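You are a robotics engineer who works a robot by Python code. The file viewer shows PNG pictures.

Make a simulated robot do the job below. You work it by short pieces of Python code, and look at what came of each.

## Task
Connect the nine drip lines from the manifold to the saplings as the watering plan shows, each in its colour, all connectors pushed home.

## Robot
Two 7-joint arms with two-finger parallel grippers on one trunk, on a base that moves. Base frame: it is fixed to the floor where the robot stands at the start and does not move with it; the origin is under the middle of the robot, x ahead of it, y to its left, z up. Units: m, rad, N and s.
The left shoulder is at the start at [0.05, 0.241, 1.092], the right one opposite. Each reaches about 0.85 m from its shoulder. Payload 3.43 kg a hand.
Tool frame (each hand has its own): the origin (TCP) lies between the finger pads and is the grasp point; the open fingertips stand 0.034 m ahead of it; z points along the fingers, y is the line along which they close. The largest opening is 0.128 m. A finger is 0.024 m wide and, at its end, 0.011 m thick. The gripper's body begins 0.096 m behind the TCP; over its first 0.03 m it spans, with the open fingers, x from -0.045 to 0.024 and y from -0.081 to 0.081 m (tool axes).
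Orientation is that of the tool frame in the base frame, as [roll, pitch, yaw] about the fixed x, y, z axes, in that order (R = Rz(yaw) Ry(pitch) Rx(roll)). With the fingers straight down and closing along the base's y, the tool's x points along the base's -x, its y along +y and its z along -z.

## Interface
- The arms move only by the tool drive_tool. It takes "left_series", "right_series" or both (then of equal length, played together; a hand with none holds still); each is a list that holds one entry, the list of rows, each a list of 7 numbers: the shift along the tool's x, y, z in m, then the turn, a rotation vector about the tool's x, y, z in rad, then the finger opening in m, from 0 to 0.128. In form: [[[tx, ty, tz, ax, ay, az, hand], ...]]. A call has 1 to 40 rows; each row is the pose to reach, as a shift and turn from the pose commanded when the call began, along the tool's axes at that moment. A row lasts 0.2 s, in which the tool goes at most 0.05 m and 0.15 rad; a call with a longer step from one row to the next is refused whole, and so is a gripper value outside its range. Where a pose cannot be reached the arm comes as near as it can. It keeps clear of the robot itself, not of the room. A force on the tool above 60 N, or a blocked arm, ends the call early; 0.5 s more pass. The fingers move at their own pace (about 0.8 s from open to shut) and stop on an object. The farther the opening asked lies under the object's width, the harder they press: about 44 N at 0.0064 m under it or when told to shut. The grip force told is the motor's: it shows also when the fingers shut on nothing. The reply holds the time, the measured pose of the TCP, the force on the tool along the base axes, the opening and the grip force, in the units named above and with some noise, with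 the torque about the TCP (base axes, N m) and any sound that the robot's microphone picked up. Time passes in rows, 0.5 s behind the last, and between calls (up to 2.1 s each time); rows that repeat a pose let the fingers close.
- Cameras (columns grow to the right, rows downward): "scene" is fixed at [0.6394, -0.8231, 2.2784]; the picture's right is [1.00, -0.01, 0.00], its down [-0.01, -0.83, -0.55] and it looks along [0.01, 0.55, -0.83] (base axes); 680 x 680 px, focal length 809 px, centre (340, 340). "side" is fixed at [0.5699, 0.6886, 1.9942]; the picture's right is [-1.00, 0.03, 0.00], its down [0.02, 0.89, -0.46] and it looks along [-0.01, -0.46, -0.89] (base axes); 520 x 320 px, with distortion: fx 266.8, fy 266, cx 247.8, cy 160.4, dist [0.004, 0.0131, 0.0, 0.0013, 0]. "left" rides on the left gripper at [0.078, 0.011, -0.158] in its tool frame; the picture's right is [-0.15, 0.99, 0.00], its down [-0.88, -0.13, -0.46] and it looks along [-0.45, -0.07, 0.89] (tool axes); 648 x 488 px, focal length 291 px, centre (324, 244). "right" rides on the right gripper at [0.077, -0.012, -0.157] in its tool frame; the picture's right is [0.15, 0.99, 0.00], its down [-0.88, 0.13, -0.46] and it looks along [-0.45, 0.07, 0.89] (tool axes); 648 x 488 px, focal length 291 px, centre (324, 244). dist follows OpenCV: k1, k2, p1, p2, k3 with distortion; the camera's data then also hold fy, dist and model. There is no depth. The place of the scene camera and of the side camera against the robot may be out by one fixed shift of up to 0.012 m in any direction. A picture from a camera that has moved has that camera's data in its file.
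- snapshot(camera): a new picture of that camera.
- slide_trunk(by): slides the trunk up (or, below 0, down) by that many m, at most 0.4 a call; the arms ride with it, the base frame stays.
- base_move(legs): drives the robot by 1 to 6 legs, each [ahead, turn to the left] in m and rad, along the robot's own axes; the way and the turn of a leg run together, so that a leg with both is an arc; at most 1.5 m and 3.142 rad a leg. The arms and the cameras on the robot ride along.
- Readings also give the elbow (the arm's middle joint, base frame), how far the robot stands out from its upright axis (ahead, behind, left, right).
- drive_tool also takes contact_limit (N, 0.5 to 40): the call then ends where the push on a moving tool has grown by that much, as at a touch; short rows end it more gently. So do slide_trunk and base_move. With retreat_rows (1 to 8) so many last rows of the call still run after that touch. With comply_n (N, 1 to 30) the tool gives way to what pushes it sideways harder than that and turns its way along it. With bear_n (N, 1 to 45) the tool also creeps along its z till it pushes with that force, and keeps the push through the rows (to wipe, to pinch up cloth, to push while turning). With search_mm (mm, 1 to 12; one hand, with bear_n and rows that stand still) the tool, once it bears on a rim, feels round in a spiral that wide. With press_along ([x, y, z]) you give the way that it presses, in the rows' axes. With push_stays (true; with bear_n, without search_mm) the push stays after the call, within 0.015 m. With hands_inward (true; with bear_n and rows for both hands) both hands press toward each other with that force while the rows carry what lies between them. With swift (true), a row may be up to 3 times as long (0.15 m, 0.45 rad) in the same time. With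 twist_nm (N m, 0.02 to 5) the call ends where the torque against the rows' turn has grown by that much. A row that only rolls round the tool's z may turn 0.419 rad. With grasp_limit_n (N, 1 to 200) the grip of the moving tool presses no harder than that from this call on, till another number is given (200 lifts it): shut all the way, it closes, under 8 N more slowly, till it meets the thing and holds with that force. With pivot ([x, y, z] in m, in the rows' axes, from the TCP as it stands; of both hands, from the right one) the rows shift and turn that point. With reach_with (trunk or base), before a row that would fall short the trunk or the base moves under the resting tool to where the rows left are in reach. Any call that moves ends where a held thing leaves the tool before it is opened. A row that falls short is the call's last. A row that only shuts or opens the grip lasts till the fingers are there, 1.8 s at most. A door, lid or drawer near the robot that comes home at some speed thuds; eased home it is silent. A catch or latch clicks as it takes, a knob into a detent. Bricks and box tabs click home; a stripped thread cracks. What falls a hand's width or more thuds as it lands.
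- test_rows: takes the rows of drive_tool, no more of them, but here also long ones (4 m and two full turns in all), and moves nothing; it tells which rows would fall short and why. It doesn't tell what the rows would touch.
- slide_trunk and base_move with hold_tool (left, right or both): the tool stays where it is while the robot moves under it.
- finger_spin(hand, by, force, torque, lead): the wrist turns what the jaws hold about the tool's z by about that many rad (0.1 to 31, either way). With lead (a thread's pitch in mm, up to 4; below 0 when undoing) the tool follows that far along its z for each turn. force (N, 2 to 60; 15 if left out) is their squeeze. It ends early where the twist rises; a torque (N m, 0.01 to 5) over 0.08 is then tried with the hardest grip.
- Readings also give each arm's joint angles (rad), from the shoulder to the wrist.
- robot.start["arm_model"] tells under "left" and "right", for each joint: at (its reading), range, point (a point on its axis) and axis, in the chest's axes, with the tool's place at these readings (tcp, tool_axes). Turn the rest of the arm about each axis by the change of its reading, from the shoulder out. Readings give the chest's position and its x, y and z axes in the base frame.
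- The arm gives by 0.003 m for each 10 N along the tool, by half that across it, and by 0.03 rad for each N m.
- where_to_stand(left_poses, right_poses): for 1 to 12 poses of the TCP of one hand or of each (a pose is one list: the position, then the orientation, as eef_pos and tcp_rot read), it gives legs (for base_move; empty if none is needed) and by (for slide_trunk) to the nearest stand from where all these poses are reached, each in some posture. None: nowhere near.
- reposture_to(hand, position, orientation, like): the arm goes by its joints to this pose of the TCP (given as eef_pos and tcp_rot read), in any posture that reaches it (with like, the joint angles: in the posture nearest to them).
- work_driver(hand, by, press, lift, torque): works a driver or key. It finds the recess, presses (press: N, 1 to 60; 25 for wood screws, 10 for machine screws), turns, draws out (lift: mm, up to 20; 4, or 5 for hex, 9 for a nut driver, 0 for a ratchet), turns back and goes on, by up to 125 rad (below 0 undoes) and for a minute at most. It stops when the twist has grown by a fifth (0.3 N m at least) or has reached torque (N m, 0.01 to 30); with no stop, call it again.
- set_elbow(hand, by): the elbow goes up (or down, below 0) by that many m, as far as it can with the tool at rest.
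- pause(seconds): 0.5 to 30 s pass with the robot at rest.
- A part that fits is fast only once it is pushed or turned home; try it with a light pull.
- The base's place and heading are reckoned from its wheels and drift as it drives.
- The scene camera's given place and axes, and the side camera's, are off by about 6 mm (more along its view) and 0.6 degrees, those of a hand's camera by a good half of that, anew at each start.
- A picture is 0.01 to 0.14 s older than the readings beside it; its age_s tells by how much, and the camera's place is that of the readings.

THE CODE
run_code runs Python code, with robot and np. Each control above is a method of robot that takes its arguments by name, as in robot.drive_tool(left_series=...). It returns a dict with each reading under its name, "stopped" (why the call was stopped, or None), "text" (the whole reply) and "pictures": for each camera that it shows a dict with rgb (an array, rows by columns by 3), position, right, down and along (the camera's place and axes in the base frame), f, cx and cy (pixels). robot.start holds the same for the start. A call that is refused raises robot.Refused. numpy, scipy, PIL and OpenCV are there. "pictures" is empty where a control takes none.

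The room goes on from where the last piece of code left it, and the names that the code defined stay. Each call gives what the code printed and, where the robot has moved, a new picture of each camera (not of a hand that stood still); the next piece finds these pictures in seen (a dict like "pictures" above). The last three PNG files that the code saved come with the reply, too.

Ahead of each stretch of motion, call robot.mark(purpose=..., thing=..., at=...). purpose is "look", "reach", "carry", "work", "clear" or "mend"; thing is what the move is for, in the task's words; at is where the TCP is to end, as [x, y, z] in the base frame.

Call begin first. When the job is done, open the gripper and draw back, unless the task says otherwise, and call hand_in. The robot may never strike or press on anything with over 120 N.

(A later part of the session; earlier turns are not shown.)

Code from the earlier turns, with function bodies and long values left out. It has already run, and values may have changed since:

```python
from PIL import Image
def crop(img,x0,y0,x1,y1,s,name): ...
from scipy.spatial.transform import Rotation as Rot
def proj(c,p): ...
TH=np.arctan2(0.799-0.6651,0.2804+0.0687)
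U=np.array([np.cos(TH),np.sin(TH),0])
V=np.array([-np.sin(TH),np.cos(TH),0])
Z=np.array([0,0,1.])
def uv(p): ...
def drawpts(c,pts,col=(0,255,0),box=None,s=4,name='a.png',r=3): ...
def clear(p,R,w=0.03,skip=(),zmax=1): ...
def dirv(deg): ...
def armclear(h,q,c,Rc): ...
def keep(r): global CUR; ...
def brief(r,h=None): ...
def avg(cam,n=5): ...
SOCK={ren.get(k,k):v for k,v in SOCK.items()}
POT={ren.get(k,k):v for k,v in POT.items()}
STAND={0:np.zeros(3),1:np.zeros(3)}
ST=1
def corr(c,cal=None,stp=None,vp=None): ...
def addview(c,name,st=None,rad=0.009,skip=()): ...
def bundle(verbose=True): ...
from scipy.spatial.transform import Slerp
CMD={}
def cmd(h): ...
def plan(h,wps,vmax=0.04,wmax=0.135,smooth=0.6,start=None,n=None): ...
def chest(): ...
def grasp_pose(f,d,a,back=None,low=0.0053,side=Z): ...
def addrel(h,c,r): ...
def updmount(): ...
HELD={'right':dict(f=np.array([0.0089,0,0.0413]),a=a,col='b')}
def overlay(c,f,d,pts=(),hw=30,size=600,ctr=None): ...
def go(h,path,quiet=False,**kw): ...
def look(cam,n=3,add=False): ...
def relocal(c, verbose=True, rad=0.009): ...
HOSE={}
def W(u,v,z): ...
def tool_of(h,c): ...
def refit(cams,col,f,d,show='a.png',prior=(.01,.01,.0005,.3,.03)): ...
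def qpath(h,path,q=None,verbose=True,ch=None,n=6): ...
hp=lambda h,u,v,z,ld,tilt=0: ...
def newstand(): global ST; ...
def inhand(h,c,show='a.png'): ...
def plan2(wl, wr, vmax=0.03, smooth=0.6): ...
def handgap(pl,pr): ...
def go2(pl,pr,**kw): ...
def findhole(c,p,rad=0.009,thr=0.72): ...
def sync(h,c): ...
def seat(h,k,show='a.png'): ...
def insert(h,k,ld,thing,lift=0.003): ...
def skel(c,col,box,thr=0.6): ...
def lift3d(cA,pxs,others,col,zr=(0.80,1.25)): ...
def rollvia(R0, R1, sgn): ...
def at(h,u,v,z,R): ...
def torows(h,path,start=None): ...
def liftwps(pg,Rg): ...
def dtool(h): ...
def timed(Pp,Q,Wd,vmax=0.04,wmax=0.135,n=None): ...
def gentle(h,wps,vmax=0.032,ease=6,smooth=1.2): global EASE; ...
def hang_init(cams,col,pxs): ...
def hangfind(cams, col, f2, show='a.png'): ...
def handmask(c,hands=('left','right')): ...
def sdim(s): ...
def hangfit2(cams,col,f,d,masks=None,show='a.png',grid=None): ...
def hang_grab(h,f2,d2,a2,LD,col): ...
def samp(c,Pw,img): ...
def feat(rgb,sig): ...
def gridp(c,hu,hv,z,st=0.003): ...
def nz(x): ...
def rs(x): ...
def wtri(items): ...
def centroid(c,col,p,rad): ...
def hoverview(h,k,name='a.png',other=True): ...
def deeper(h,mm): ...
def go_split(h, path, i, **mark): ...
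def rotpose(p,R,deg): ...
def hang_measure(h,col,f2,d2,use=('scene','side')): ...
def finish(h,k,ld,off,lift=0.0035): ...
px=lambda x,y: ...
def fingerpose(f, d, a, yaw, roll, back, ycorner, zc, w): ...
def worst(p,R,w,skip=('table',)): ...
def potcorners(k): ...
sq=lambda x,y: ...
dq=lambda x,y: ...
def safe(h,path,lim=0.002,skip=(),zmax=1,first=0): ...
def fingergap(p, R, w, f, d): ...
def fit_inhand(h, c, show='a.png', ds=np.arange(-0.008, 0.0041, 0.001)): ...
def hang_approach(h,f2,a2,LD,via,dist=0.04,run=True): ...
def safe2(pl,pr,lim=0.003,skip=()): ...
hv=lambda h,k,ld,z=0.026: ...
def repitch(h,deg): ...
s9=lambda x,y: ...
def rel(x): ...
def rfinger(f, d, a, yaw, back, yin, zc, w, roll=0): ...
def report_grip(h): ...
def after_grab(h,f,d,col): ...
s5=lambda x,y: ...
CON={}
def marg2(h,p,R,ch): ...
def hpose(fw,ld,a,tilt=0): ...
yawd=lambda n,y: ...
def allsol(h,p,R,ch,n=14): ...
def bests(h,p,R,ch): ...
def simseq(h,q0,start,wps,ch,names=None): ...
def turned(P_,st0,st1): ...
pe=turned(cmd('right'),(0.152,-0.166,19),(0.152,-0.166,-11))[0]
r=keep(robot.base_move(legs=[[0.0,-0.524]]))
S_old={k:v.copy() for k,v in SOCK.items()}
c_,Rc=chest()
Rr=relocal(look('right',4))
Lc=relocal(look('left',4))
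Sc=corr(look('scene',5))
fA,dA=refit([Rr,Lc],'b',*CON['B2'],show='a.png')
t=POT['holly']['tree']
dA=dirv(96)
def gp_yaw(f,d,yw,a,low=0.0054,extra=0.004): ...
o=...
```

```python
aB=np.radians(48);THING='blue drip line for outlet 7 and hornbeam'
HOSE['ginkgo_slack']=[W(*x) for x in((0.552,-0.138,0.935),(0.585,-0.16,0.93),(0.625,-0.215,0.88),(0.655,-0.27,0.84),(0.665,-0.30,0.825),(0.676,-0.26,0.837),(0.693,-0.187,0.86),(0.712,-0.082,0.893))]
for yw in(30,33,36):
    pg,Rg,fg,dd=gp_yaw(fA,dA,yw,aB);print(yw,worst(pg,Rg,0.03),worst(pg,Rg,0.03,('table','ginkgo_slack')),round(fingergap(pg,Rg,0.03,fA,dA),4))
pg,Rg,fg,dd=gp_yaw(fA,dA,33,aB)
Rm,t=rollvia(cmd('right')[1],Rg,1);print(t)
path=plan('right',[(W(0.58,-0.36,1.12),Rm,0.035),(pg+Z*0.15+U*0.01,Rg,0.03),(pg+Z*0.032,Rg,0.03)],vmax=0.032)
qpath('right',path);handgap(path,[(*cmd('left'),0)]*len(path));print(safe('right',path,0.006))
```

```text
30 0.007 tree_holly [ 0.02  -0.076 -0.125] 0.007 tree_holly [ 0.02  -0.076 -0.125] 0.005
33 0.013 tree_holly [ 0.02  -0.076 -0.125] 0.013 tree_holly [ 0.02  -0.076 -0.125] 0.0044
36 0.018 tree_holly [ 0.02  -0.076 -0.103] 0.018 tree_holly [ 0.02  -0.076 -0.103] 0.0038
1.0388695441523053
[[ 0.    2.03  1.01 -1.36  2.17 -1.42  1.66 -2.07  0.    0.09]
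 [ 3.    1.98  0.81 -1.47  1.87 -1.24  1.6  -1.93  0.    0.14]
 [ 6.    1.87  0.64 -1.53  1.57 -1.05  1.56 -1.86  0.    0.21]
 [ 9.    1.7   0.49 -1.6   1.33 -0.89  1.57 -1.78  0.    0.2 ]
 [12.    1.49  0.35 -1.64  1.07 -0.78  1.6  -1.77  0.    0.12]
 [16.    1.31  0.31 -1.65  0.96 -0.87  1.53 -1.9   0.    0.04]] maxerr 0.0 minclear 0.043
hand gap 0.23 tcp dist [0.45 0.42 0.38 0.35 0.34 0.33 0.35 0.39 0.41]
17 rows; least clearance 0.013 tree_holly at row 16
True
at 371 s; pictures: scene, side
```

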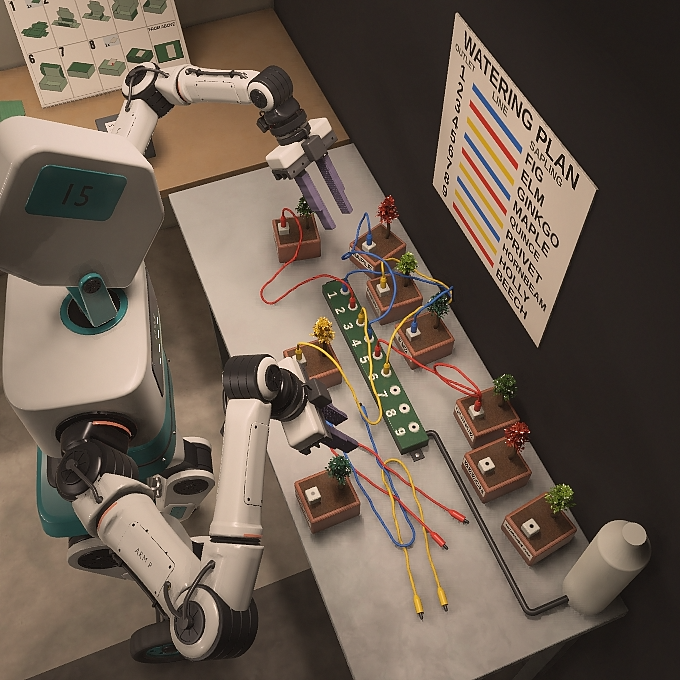

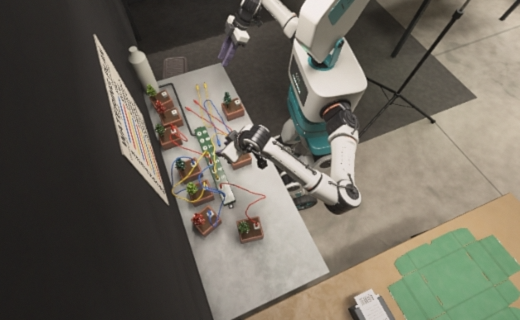

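```python
robot.mark(purpose='reach',thing=THING,at=pg.tolist())
go('right',path)
c_,Rc=chest();print('armclear',armclear('right',np.array(CUR['right_joint angles']),c_,Rc))
Rr=relocal(look('right',4));Lc=relocal(look('left',4));CMD['right']=tool_of('right',Rr)
fA,dA=refit([Rr],'b',fA,dA,show='a.png')
```

```text
right t 374.6 uvz [ 0.5775 -0.2868  0.8639] err [ 0.6 -0.5 -1. ] 0.004 F [ 0.  -0.4 -0.9] w 0.0312 gf 0.0 q [ 1.27  0.3  -1.57  0.95 -0.94  1.56 -1.88] cz 1.1829 []
armclear 0.03823398028604309
relocal left 4 [-0.2  0.1 -0.2  0.7  1.1 -0. ] res 0.07
f [ 0.5627 -0.2535  0.8068] yaw,pitch [94.6 -0.2] err 0.022
at 375 s; pictures: scene, right, side, a.png
```

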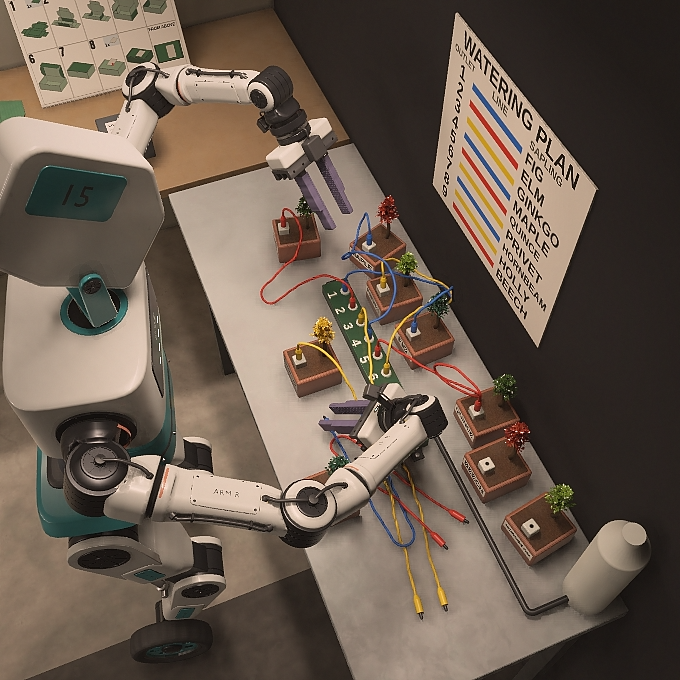

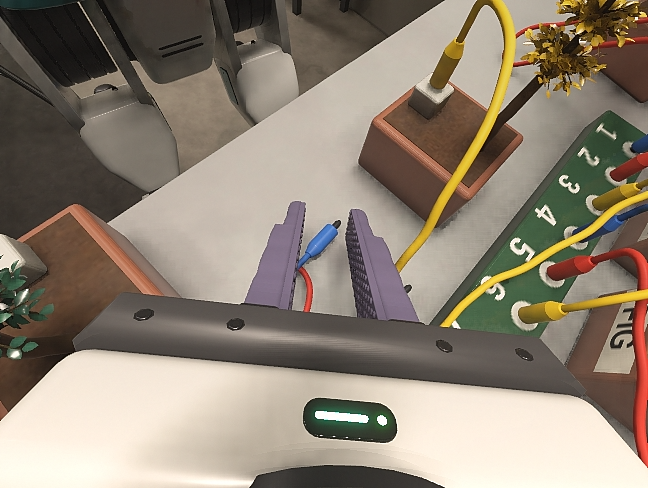

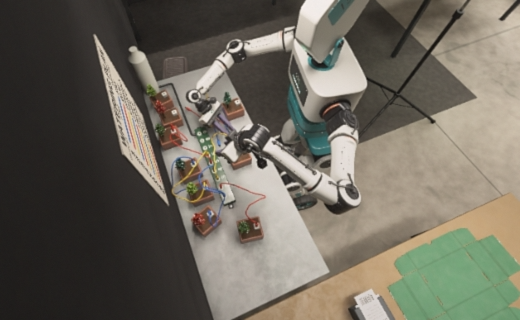

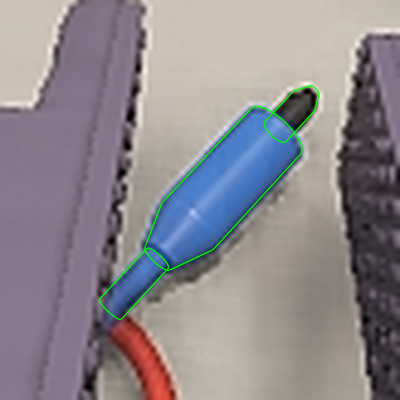

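```python
pg,Rg,fg,dd=gp_yaw(fA,dA,33,aB,low=0.0056)
path=plan('right',[(pg,Rg,0.029)],vmax=0.012)+[(pg,Rg,0.029),(pg,Rg,0.016),(pg,Rg,0),(pg,Rg,0)]
o=qpath('right',path,n=2)
if safe('right',path,0.006,skip=('table',)):
    go('right',path);c=after_grab('right',fg,dd,'b')
```

```text
[[ 0.    1.27  0.31 -1.57  0.96 -0.94  1.56 -1.88  0.    0.04]
 [ 8.    1.21  0.3  -1.56  0.92 -0.98  1.53 -1.9   0.    0.02]] maxerr 0.0 minclear 0.018
9 rows; least clearance 0.010 tree_holly at row 4
right t 382.0 uvz [ 0.5774 -0.2863  0.8333] err [1.1 0.2 0.3] 0.008 F [0.7 0.6 2.1] w 0.011 gf 43.8 q [ 1.22  0.29 -1.58  0.9  -0.96  1.52 -1.92] cz 1.1829 []
in hand [ 6.1 -0.4 45. ]
axial shift [4.  1.1] err 0.098
front corner behind face 8.3 off axis 11.8
low corner behind face 24.3 off axis -6.2
at 382 s; pictures: scene, right, side, a.png
```

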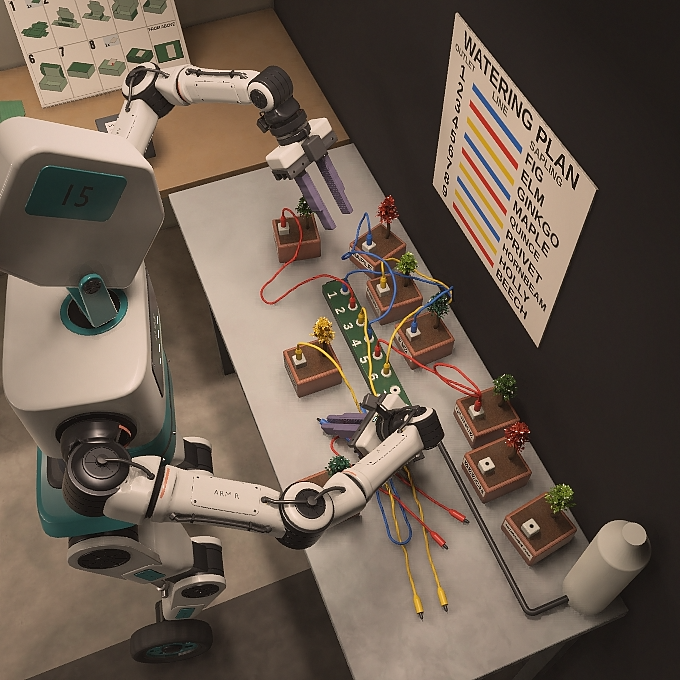

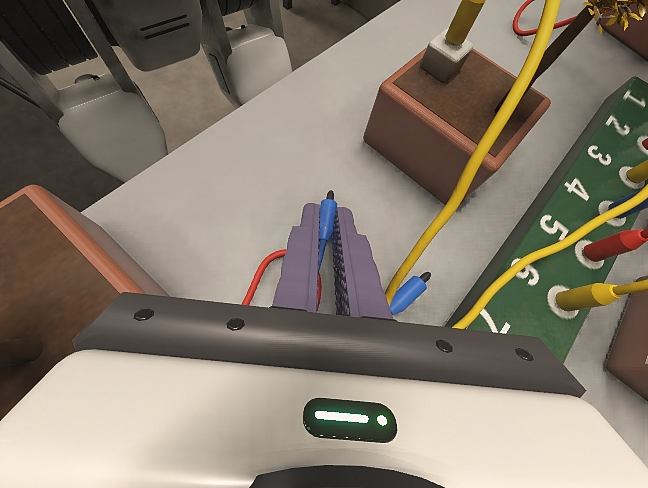

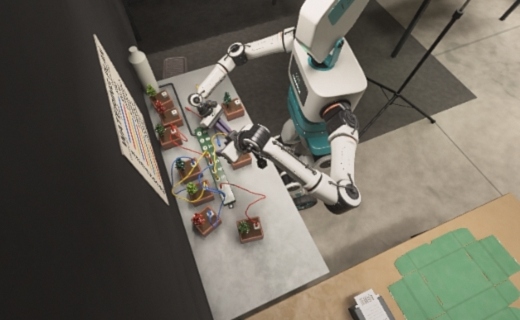

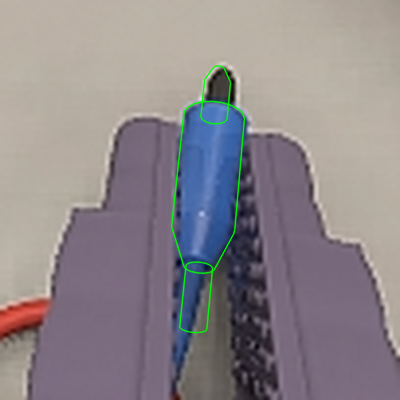

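```python
HELD['right']['f'][1]=0.0008
p,R=cmd('right');R3=hp('right',0,0,0,140,0)[1];sl=Slerp([0,1],Rot.from_matrix([R,R3]))
wps=[(p+Z*0.09+U*0.02,sl(0.12).as_matrix(),0),at('right',0.64,-0.40,1.05,sl(0.7).as_matrix()),hp('right',0.635,-0.61,1.12,152,0),hp('right',0.62,-0.63,1.30,155,-8),hp('right',0.60,-0.45,1.44,158,-15)]
path=gentle('right',wps,vmax=0.03)
qpath('right',path,n=8);handgap(path,[(*cmd('left'),0)]*len(path));print(safe('right',path,0.006,skip=('table',)))
```

```text
[[ 0.    1.22  0.3  -1.57  0.92 -0.96  1.52 -1.9   0.    0.02]
 [ 5.    1.43  0.37 -1.58  1.17 -1.04  1.51 -1.7   0.    0.1 ]
 [10.    1.85  0.46 -1.68  1.47 -1.29  1.57 -1.53  0.    0.2 ]
 [15.    2.11  0.71 -1.77  1.77 -1.58  1.57 -1.66  0.    0.18]
 [20.    2.21  1.05 -1.7   1.91 -1.8   1.54 -2.04  0.    0.19]
 [25.    2.38  0.96 -1.55  1.73 -1.73  1.68 -2.22  0.    0.19]
 [30.    2.56  0.67 -1.52  1.57 -1.64  1.77 -2.13  0.    0.17]
 [35.    2.64  0.52 -1.53  1.45 -1.6   1.79 -2.12  0.    0.16]] maxerr 0.0 minclear 0.02
hand gap 0.229 tcp dist [0.44 0.42 0.39 0.37 0.36 0.37 0.39 0.43 0.49 0.54 0.57 0.59 0.6  0.59 0.56 0.54 0.53 0.52]
36 rows; least clearance 0.011 tree_holly at row 0
True
at 382 s; pictures: scene, side
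```

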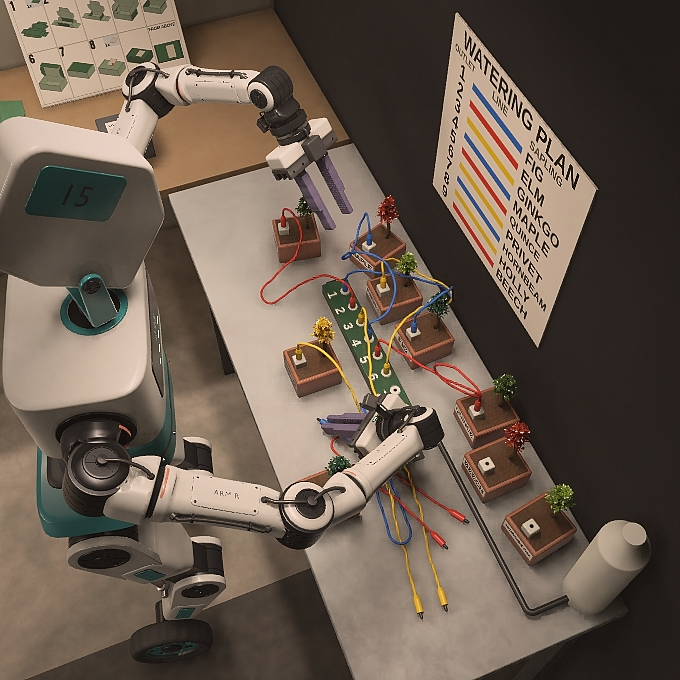

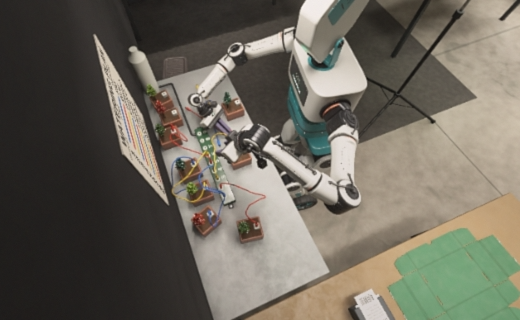

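```python
robot.mark(purpose='carry',thing=THING+': draw it out of the pile and lift it',at=path[-1][0].tolist())
go('right',path)
```

```text
right t 389.5 uvz [ 0.5628 -0.4365  1.4749] err [-4.1  1.   1.2] 0.004 F [-0.2 -0.6 -0.4] w 0.011 gf 43.6 q [ 2.61  0.53 -1.48  1.47 -1.63  1.82 -2.1 ] cz 1.1851 []
at 390 s; pictures: scene, right, side
```

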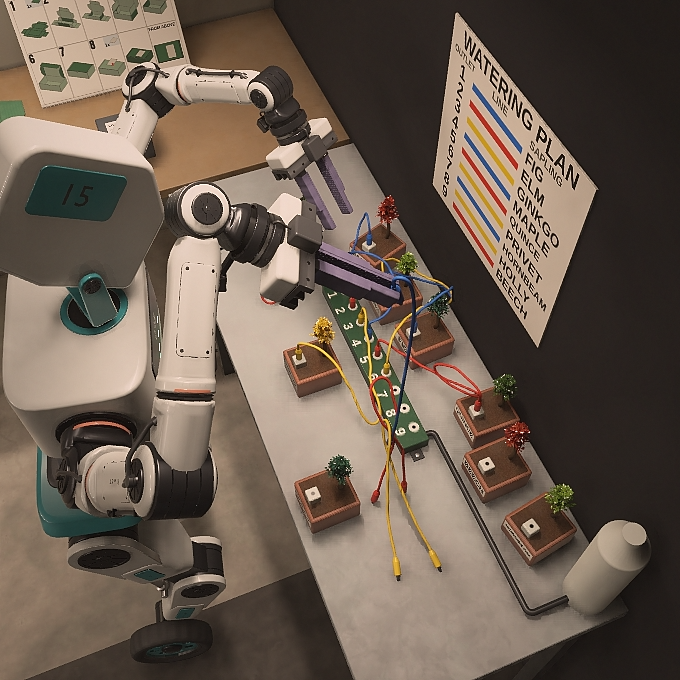

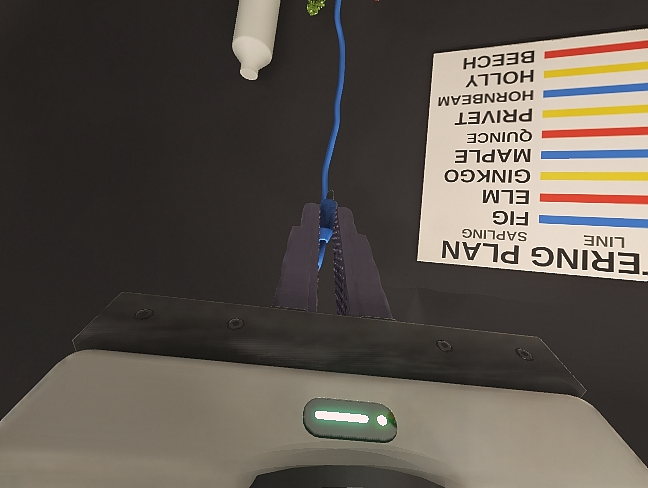

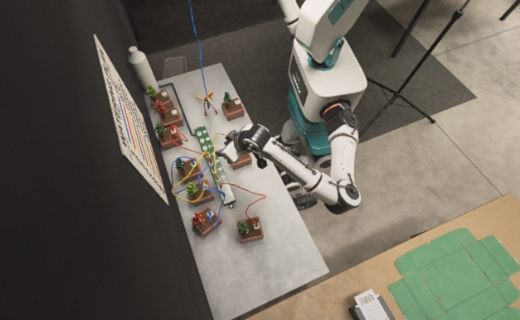

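```python
Sc=corr(look('scene',5));Sd=corr(look('side',5));Lc=relocal(look('left',4))
crop(Sc['rgb'],335,350,465,600,5,'a.png');crop(Sd['rgb'],180,65,240,135,14,'b.png');crop(Lc['rgb'],150,100,330,330,5,'c.png')
```

```text
relocal left 4 [-0.2  0.1 -0.2  0.7  1.1 -0. ] res 0.07
at 391 s; pictures: a.png, b.png, c.png
```

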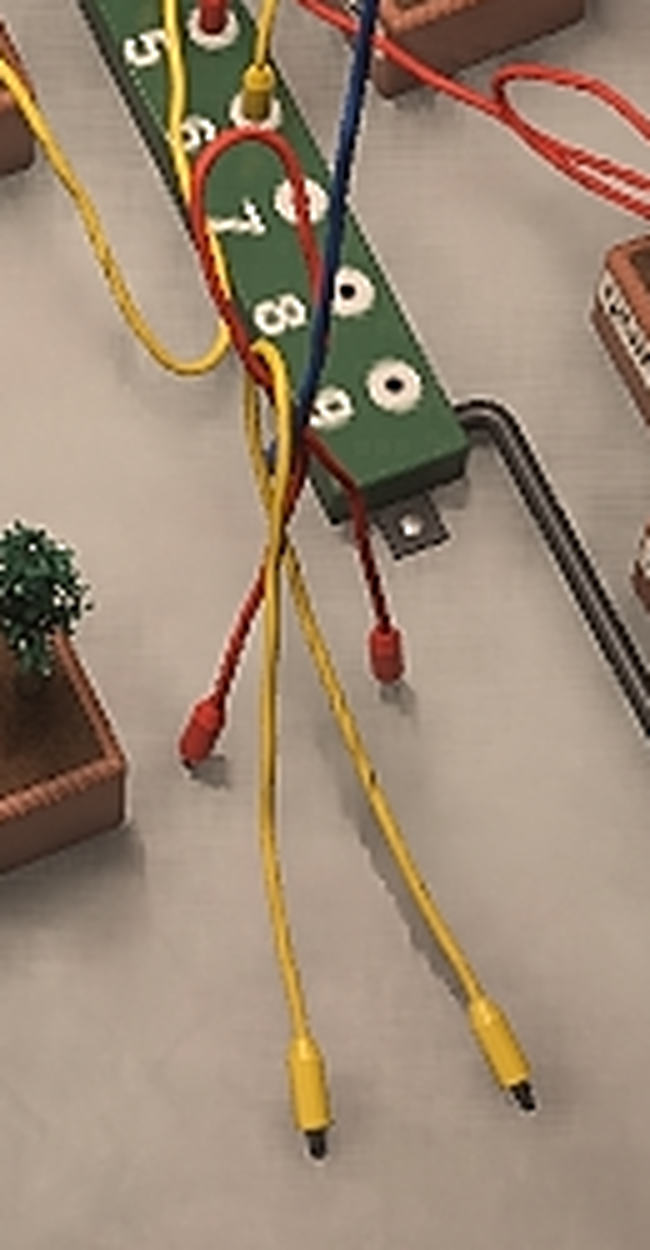

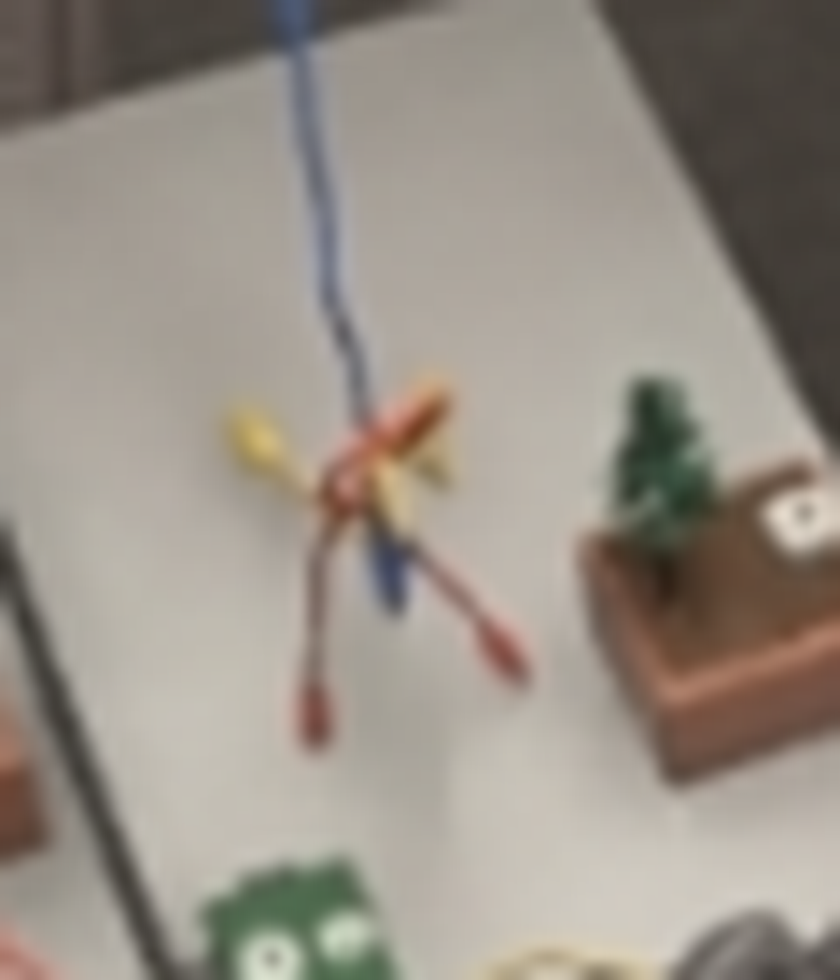

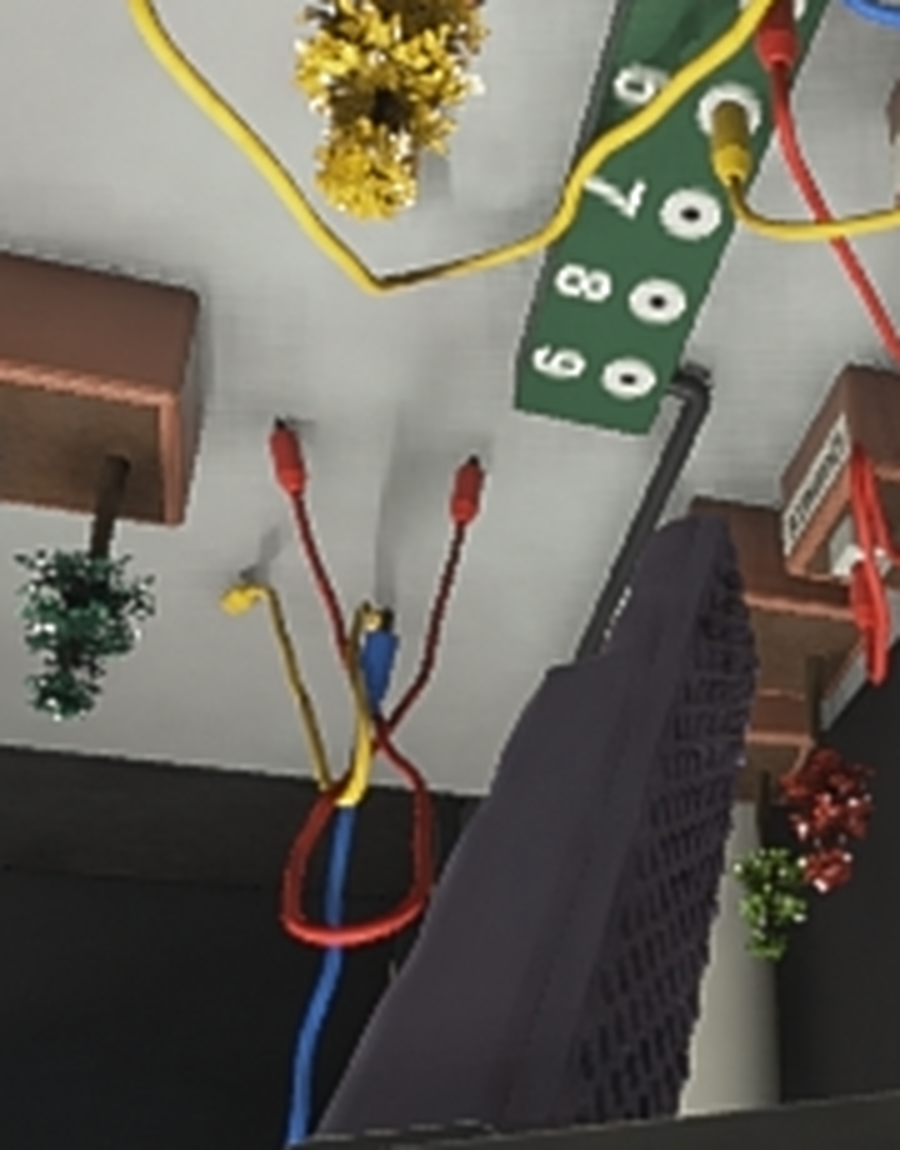

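```python
sA=lambda x,y:(335+x/5-.4,350+y/5-.4);dA_=lambda x,y:(180+x/14-.46,65+y/14-.46);lA=lambda x,y:(150+x/5-.4,100+y/5-.4)
T={}
for n,it in(('blue mid',[(Lc,lA(378,665),.001),(Sd,dA_(388,565),.002)]),('red loop top',[(Lc,lA(345,940),.001),(Sc,sA(250,133),.001)]),('yellow bend',[(Lc,lA(347,803),.001),(Sc,sA(264,345),.001)]),('red X',[(Lc,lA(385,745),.001),(Sc,sA(305,437),.001)]),
  ('red con -U',[(Lc,lA(288,460),.001),(Sc,sA(202,732),.001),(Sd,dA_(503,655),.002)]),('red con +U',[(Lc,lA(467,490),.001),(Sc,sA(386,655),.001),(Sd,dA_(313,715),.002)]),('yel con -U',[(Lc,lA(238,598),.001),(Sc,sA(310,1085),.001)]),('yel con +U',[(Lc,lA(370,615),.001),(Sc,sA(500,1042),.001),(Sd,dA_(255,440),.002)])):
    T[n],e=wtri(it);print(n,uv(T[n]).round(3),e)
p,R=cmd('right');print('held',uv(p+R@HELD['right']['f']))
Rr=relocal(look('right',3),verbose=False);inhand('right',Rr,'a.png');
```

```text
blue mid [ 0.632 -0.404  0.95 ] [array([-0.,  0.]), array([-0.,  0.])]
red loop top [ 0.632 -0.353  1.084] [array([2.6, 0.9]), array([-2.3,  1. ])]
yellow bend [ 0.626 -0.396  1.014] [array([0., 0.]), array([-0.,  0.])]
red X [ 0.637 -0.418  0.977] [array([-1. , -0.4]), array([ 1. , -0.4])]
red con -U [ 0.588 -0.45   0.823] [array([-0.1, -0.2]), array([ 0.1, -0.1]), array([-0.1, -0.2])]
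red con +U [ 0.665 -0.447  0.824] [array([-0.1,  0.1]), array([-0.,  0.]), array([-0.1,  0.2])]
yel con -U [ 0.572 -0.587  0.812] [array([0.3, 0.1]), array([-0.3,  0.1])]
yel con +U [ 0.641 -0.596  0.806] [array([1.5, 0.8]), array([-2. ,  0.9]), array([0.3, 0.6])]
held [ 0.6  -0.45  1.44]
at 391 s; pictures: a.png
```

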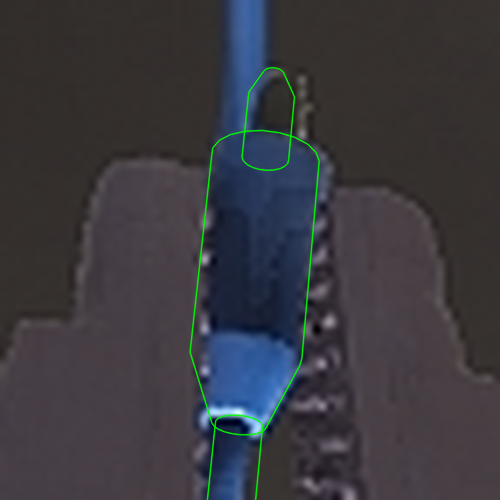

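```python
HELD['left']=dict(f=np.array([0.003,0,0.044]),a=np.radians(60),col='b')
wr=[hp('right',0.60,-0.425,1.40,162,-14),hp('right',0.60,-0.41,1.335,166,-12)]
wl=[(*hp('left',0.62,-0.12,1.13,126)[:2],0.03),(*hp('left',0.585,-0.22,1.08,133)[:2],0.025)]
pl,pr=plan2(wl,wr,vmax=0.018)
if safe2(pl,pr):
    robot.mark(purpose='mend',thing='blue drip line caught in the red and yellow ones: lower the snag to the table',at=pr[-1][0].tolist())
    go2(pl,pr)
```

```text
left 14 rows; least 0.095 tree_ginkgo at 12; last 0.095 tree_ginkgo
[[ 0.    2.03  1.14 -1.53  1.86  1.93 -1.36 -0.04  0.    0.2 ]
 [ 3.    2.02  1.05 -1.47  1.97  1.87 -1.38  0.21  0.    0.17]
 [ 6.    2.01  0.93 -1.45  2.05  1.8  -1.38  0.46  0.    0.14]
 [ 9.    1.99  0.79 -1.47  2.1   1.71 -1.35  0.69  0.    0.12]
 [13.    1.97  0.63 -1.49  2.11  1.59 -1.34  0.92  0.    0.11]] maxerr 0.0 minclear 0.108
right 14 rows; least 0.321 wall at 0; last 0.322 wall
[[ 0.    2.61  0.53 -1.5   1.48 -1.62  1.8  -2.1   0.    0.16]
 [ 3.    2.6   0.55 -1.51  1.56 -1.59  1.76 -2.06  0.    0.15]
 [ 6.    2.58  0.58 -1.51  1.65 -1.57  1.73 -2.01  0.    0.14]
 [ 9.    2.55  0.62 -1.51  1.74 -1.57  1.7  -1.97  0.    0.12]
 [13.    2.5   0.65 -1.51  1.84 -1.57  1.67 -1.93  0.    0.1 ]] maxerr 0.0 minclear 0.103
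hand gap 0.155 tcp dist [0.51 0.47 0.44 0.4  0.37 0.35 0.32]
connector distance [0.51 0.47 0.43 0.4  0.37 0.34 0.32]
left t 394.8 uvz [ 0.571  -0.2055  1.1195] err [-0.7  0.4 -0.1] F [-0.1  0.1  0.2] w 0.0252 q [ 2.11  0.64 -1.65  2.12  1.66 -1.22  0.91]
right t 394.8 uvz [ 0.5632 -0.4028  1.3716] err [-4.1 -0.1  1.1] F [-0.4  0.1 -0.1] w 0.011 q [ 2.47  0.65 -1.44  1.85 -1.59  1.71 -1.92]
[]
at 395 s; pictures: scene, right, left, side
```

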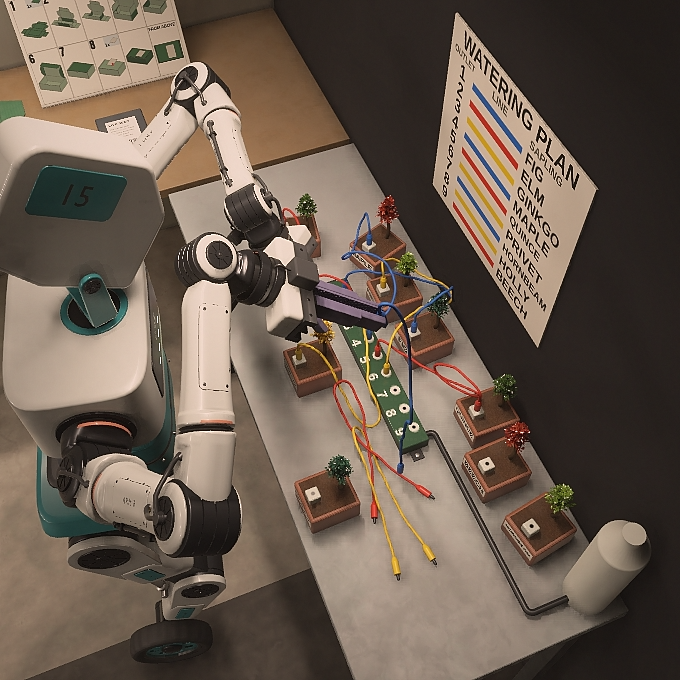

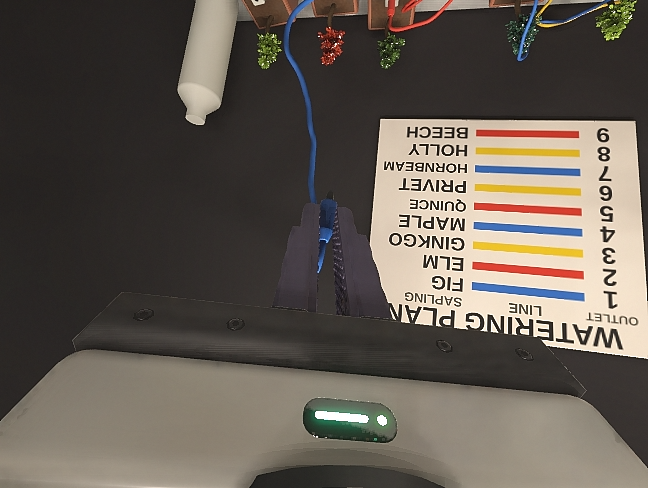

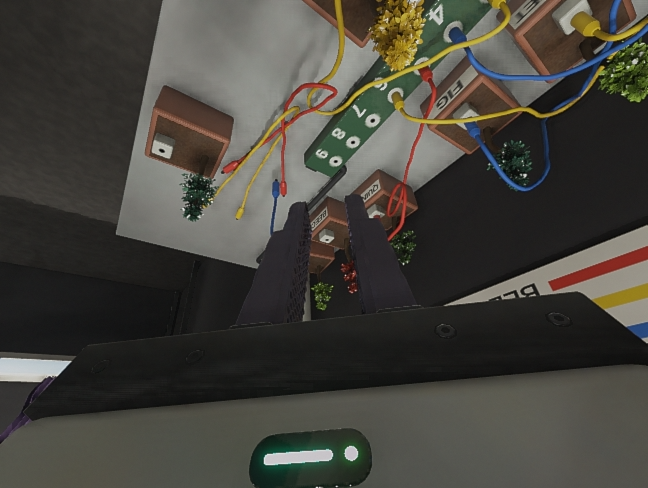

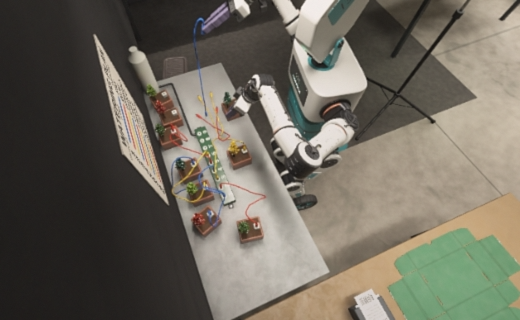

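```python
Sc=corr(look('scene',5));Sd=corr(look('side',5));Lc=relocal(look('left',5))
crop(Sc['rgb'],315,365,455,595,5,'a.png');crop(Lc['rgb'],195,65,365,235,6,'b.png')
m,e=wtri([(Lc,(276,189),.001),(Sc,(399.5,468),.001)]);print(uv(m),e)
f2,d2=hangfit2([Lc,Sc],'b',m-Z*0.0155,-Z,show='c.png')
for LD in(105,115,125,135,145):
    pg2,Rg2=grasp_pose(f2,-Z,np.radians(60),low=0.009,side=dirv(LD));o=qpath('left',plan('left',[(pg2,Rg2,0.04)]),verbose=False);print(LD,worst(pg2,Rg2,0.04,()),o[-1].round(2))
```

```text
relocal left 5 [-0.   0.  -0.4  1.1 -0.4 -1.2] res 0.12
[ 0.6462 -0.4287  0.8606] [array([-0.5, -0.3]), array([ 0.4, -0.3])]
f [ 0.642  -0.4165  0.8494] d [-0.0134  0.0362 -0.9993] scale 0.913 err 0.056
105 0.018 tree_holly [-0.02  -0.076 -0.103] [ 1.41  0.08 -1.65  1.31  1.36 -0.93  0.16  0.    0.06]
115 0.006 tree_holly [-0.02  -0.076 -0.103] [ 1.43  0.06 -1.69  1.36  1.23 -0.94  0.47  0.    0.06]
125 -0.002 tree_holly [ 0.02  -0.076 -0.103] [ 1.45  0.03 -1.72  1.39  1.12 -0.99  0.75  0.    0.07]
135 -0.021 tree_holly [ 0.02  -0.076 -0.103] [ 1.46 -0.03 -1.74  1.39  1.05 -1.07  0.99  0.    0.08]
145 -0.025 tree_holly [ 0.02  -0.076 -0.103] [ 1.47 -0.09 -1.76  1.36  1.02 -1.15  1.2   0.    0.08]
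at 397 s; pictures: a.png, b.png, c.png
```

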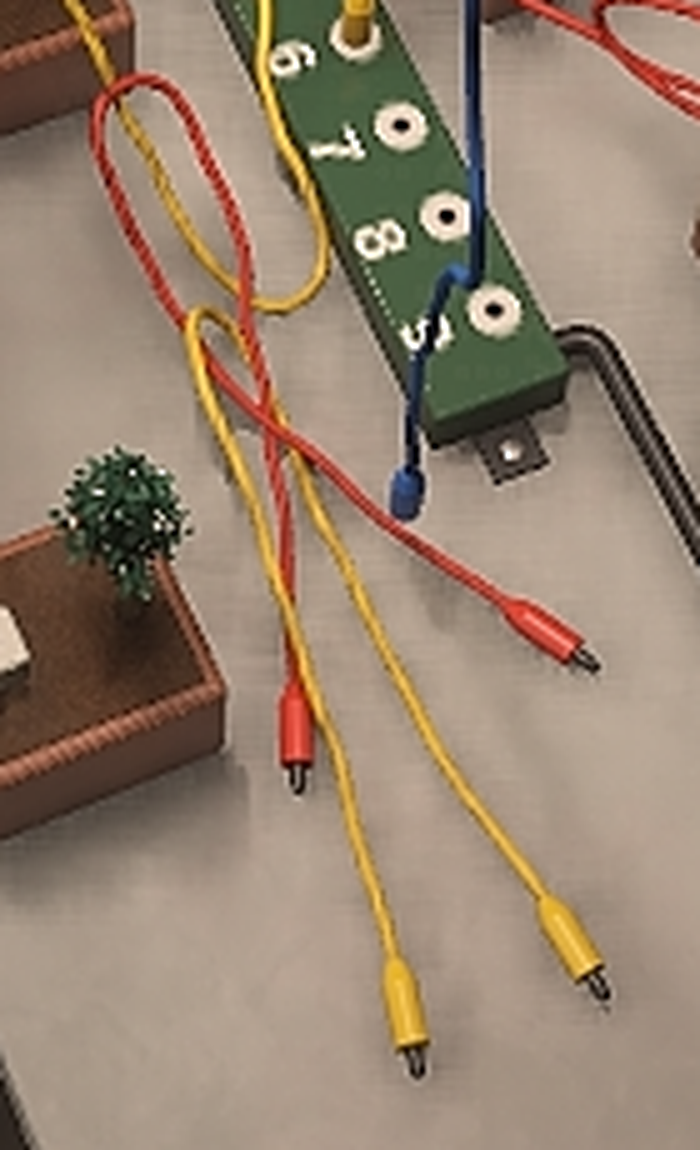

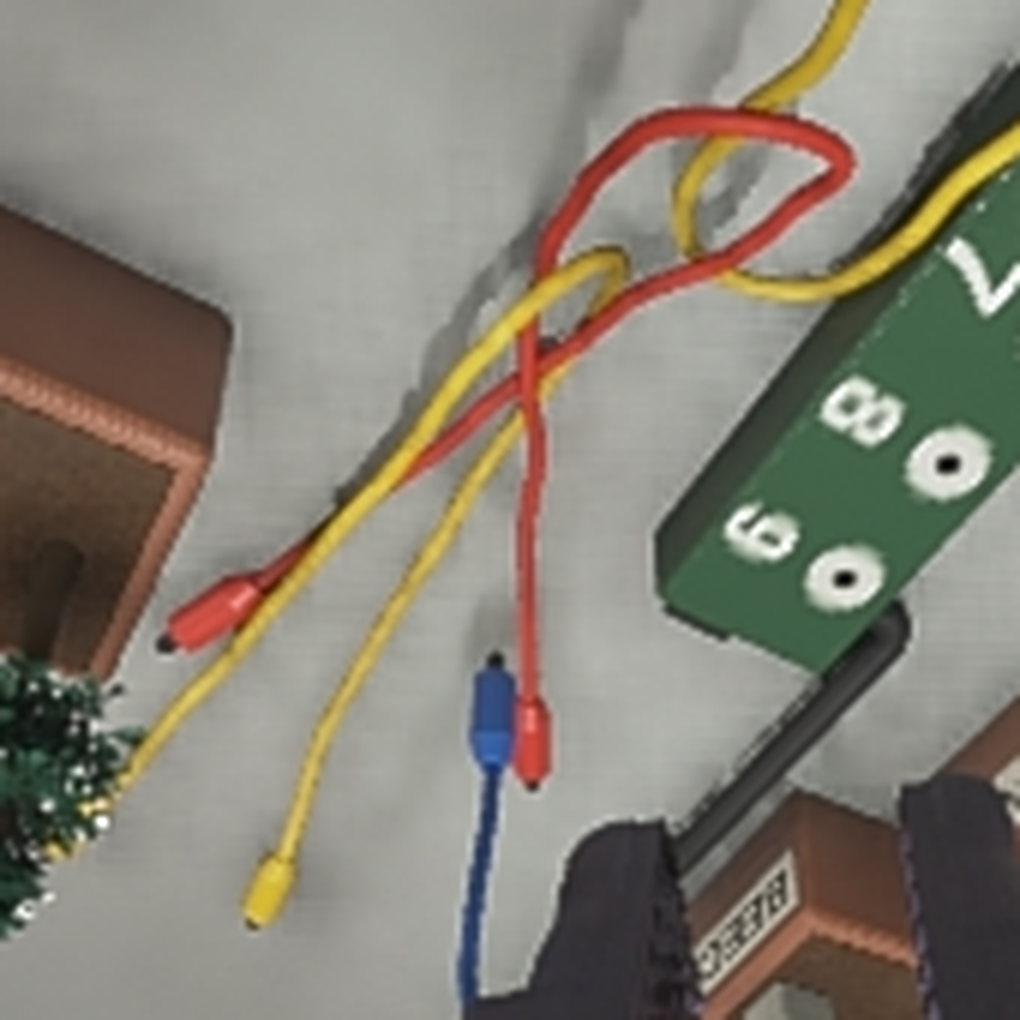

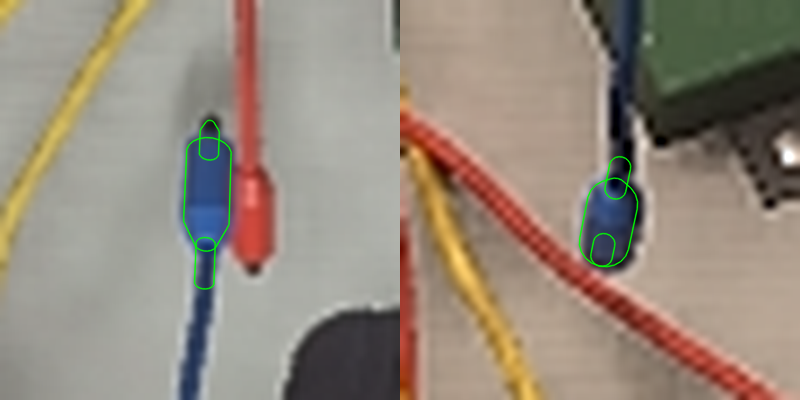

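```python
Sc=corr(look('scene',3));Lc=relocal(look('left',3));m,e=wtri([(Lc,centroid(Lc,'b',m,10),.001),(Sc,centroid(Sc,'b',m,7),.001)]);print(uv(m),e)
f2=m-Z*0.0155;a2=np.radians(60);LD=100
HOSE['ginkgo_slack']=[W(*x) for x in((0.552,-0.138,0.935),(0.575,-0.17,0.92),(0.60,-0.22,0.86),(0.62,-0.29,0.81),(0.665,-0.28,0.81),(0.676,-0.24,0.835),(0.693,-0.187,0.86),(0.712,-0.082,0.893))]
hang_approach('left',f2,a2,LD,via=Z*0.07)
```

```text
relocal left 5 [-0.   0.  -0.4  1.1 -0.4 -1.1] res 0.12
[ 0.6425 -0.417   0.8662] [array([0.1, 0.1]), array([-0.1,  0.1])]
[[ 0.    2.06  0.61 -1.64  2.1   1.62 -1.21  0.89  0.    0.11]
 [ 3.    1.82  0.48 -1.67  1.93  1.47 -1.08  0.67  0.    0.15]
 [ 6.    1.59  0.32 -1.67  1.66  1.41 -0.98  0.34  0.    0.11]
 [ 9.    1.42  0.22 -1.63  1.45  1.41 -0.93  0.05  0.    0.06]] maxerr 0.0 minclear 0.059
hand gap 0.154 tcp dist [0.32 0.35 0.38 0.42 0.47]
10 rows; least clearance 0.016 tree_ginkgo at row 9
left t 399.5 uvz [ 0.6332 -0.3592  0.8952] err [0.9 0.3 0. ] 0.003 F [-0.9  0.   0.1] w 0.04 gf 0.1 q [ 1.54  0.2  -1.8   1.44  1.55 -0.81  0.05] cz 1.1846 []
at 400 s; pictures: scene, left, side
```

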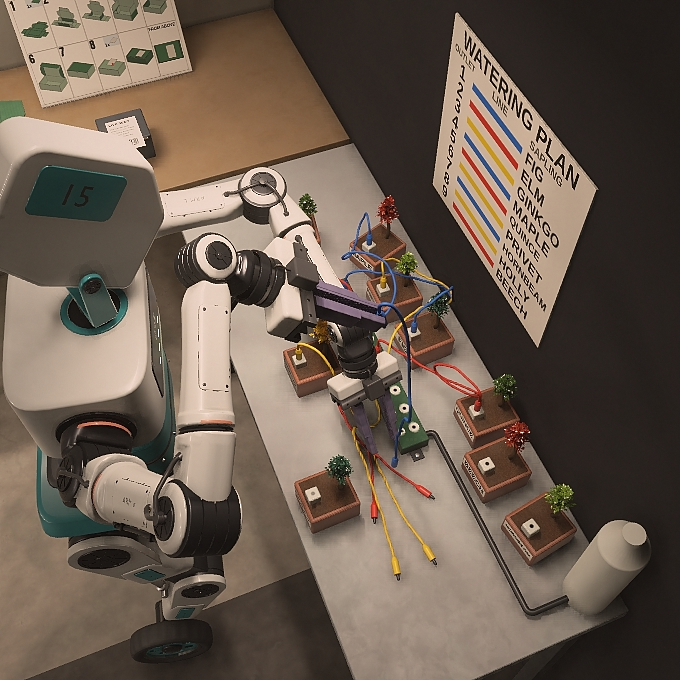

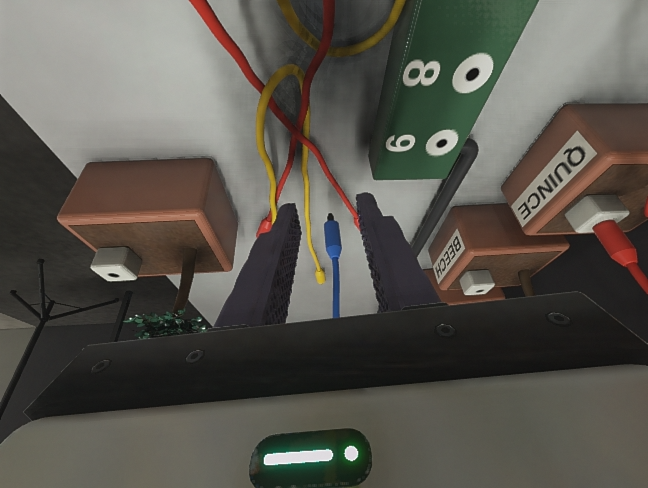

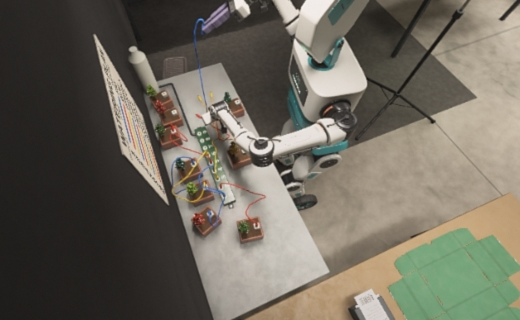

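```python
f2n,d2=hang_measure('left','b',f2,-Z,use=('scene',))
f2m,d2m=hang_measure('left','b',f2n,d2,use=('scene',))
```

```text
relocal left 4 [ 0.1 -0.3 -0.7  1.1 -0.3 -0.8] res 0.07
f [ 0.6405 -0.407   0.851 ] d [-0.0116  0.0161 -0.9998] scale 0.998 err 0.004
f [ 0.641  -0.4108  0.8485] [array([0., 0.]), array([-0.5,  0.2])]
relocal left 4 [ 0.1 -0.3 -0.7  1.1 -0.3 -0.8] res 0.07
f [ 0.6403 -0.4048  0.8526] d [-0.0133  0.025  -0.9996] scale 0.986 err 0.004
f [ 0.641  -0.4101  0.8491] [array([0.1, 0. ]), array([-0.7,  0.3])]
at 400 s; pictures: b.png
```

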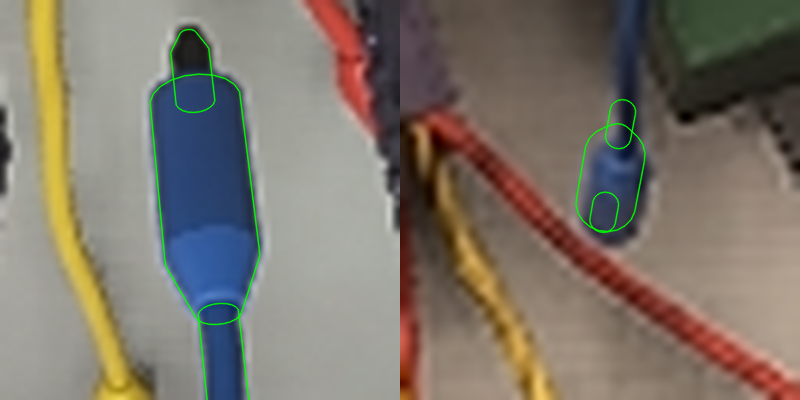

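```python
for i in range(2):
    Lc=relocal(look('left',2),verbose=False);Sc=corr(look('scene',4));print(CUR['time_s'],centroid(Lc,'b',f2m+Z*0.015,16).round(2),centroid(Sc,'b',f2m+Z*0.012,6).round(2))
    f2k,d2k=hangfit2([Lc,Sc],'b',f2m-V*0.002,-Z,show='a.png')
print(findhole(Sc,SOCK['m9'],0.009),proj(Sc,SOCK['m9']))
```

```text
399.5 [332.28 240.24] [394.33 459.71]
f [ 0.641  -0.4107  0.848 ] d [-0.0157  0.0616 -0.998 ] scale 1.004 err 0.015
399.5 [332.28 240.24] [394.35 459.68]
f [ 0.641  -0.4108  0.848 ] d [-0.0155  0.0599 -0.9981] scale 1.005 err 0.015
(array([413.3462, 426.5721]), np.float32(0.9631608)) [413.4399 426.5892]
at 400 s; pictures: a.png
```

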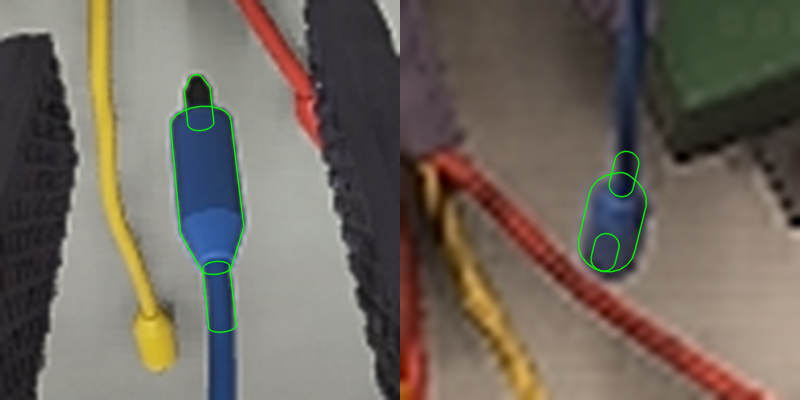

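```python
v_=f2k-Lc['position'];v_/=np.linalg.norm(v_);f2g=f2k+v_*0.0036;d2g=-Z-U*0.014+V*0.02;d2g/=np.linalg.norm(d2g)
Image.fromarray(np.hstack([overlay(Lc,f2g,d2g,hw=32,size=400),overlay(Sc,f2g,d2g,hw=20,size=400)])).save('b.png')
pg2,Rg2=grasp_pose(f2g,d2g,a2,low=0.009,side=dirv(LD));print(worst(pg2,Rg2,0.028,()))
if clear(pg2,Rg2,0.028)[0]>0.006:
    r=hang_grab('left',f2g,d2g,a2,LD,'b');report_grip('left')
```

```text
0.025 tree_holly [-0.02  -0.076 -0.103]
left t 401.8 uvz [ 0.6365 -0.3957  0.8843] err [-2.2  0.6 -0.4] 0.005 F [-0.3 -0.2  0.3] w 0.0116 gf 43.9 q [ 1.51  0.06 -1.8   1.26  1.59 -0.82  0.01] cz 1.1866 []
relocal left 3 [ 0.1 -1.  -0.1 -0.3  2.3 -0.8] res 0.09
in hand [ 3.5251  2.1226 42.6552] 59.8
front corner behind face 3.2 off axis 11.7
low corner behind face 15.3 off axis -9.1
at 402 s; pictures: scene, left, side, b.png, a.png
```

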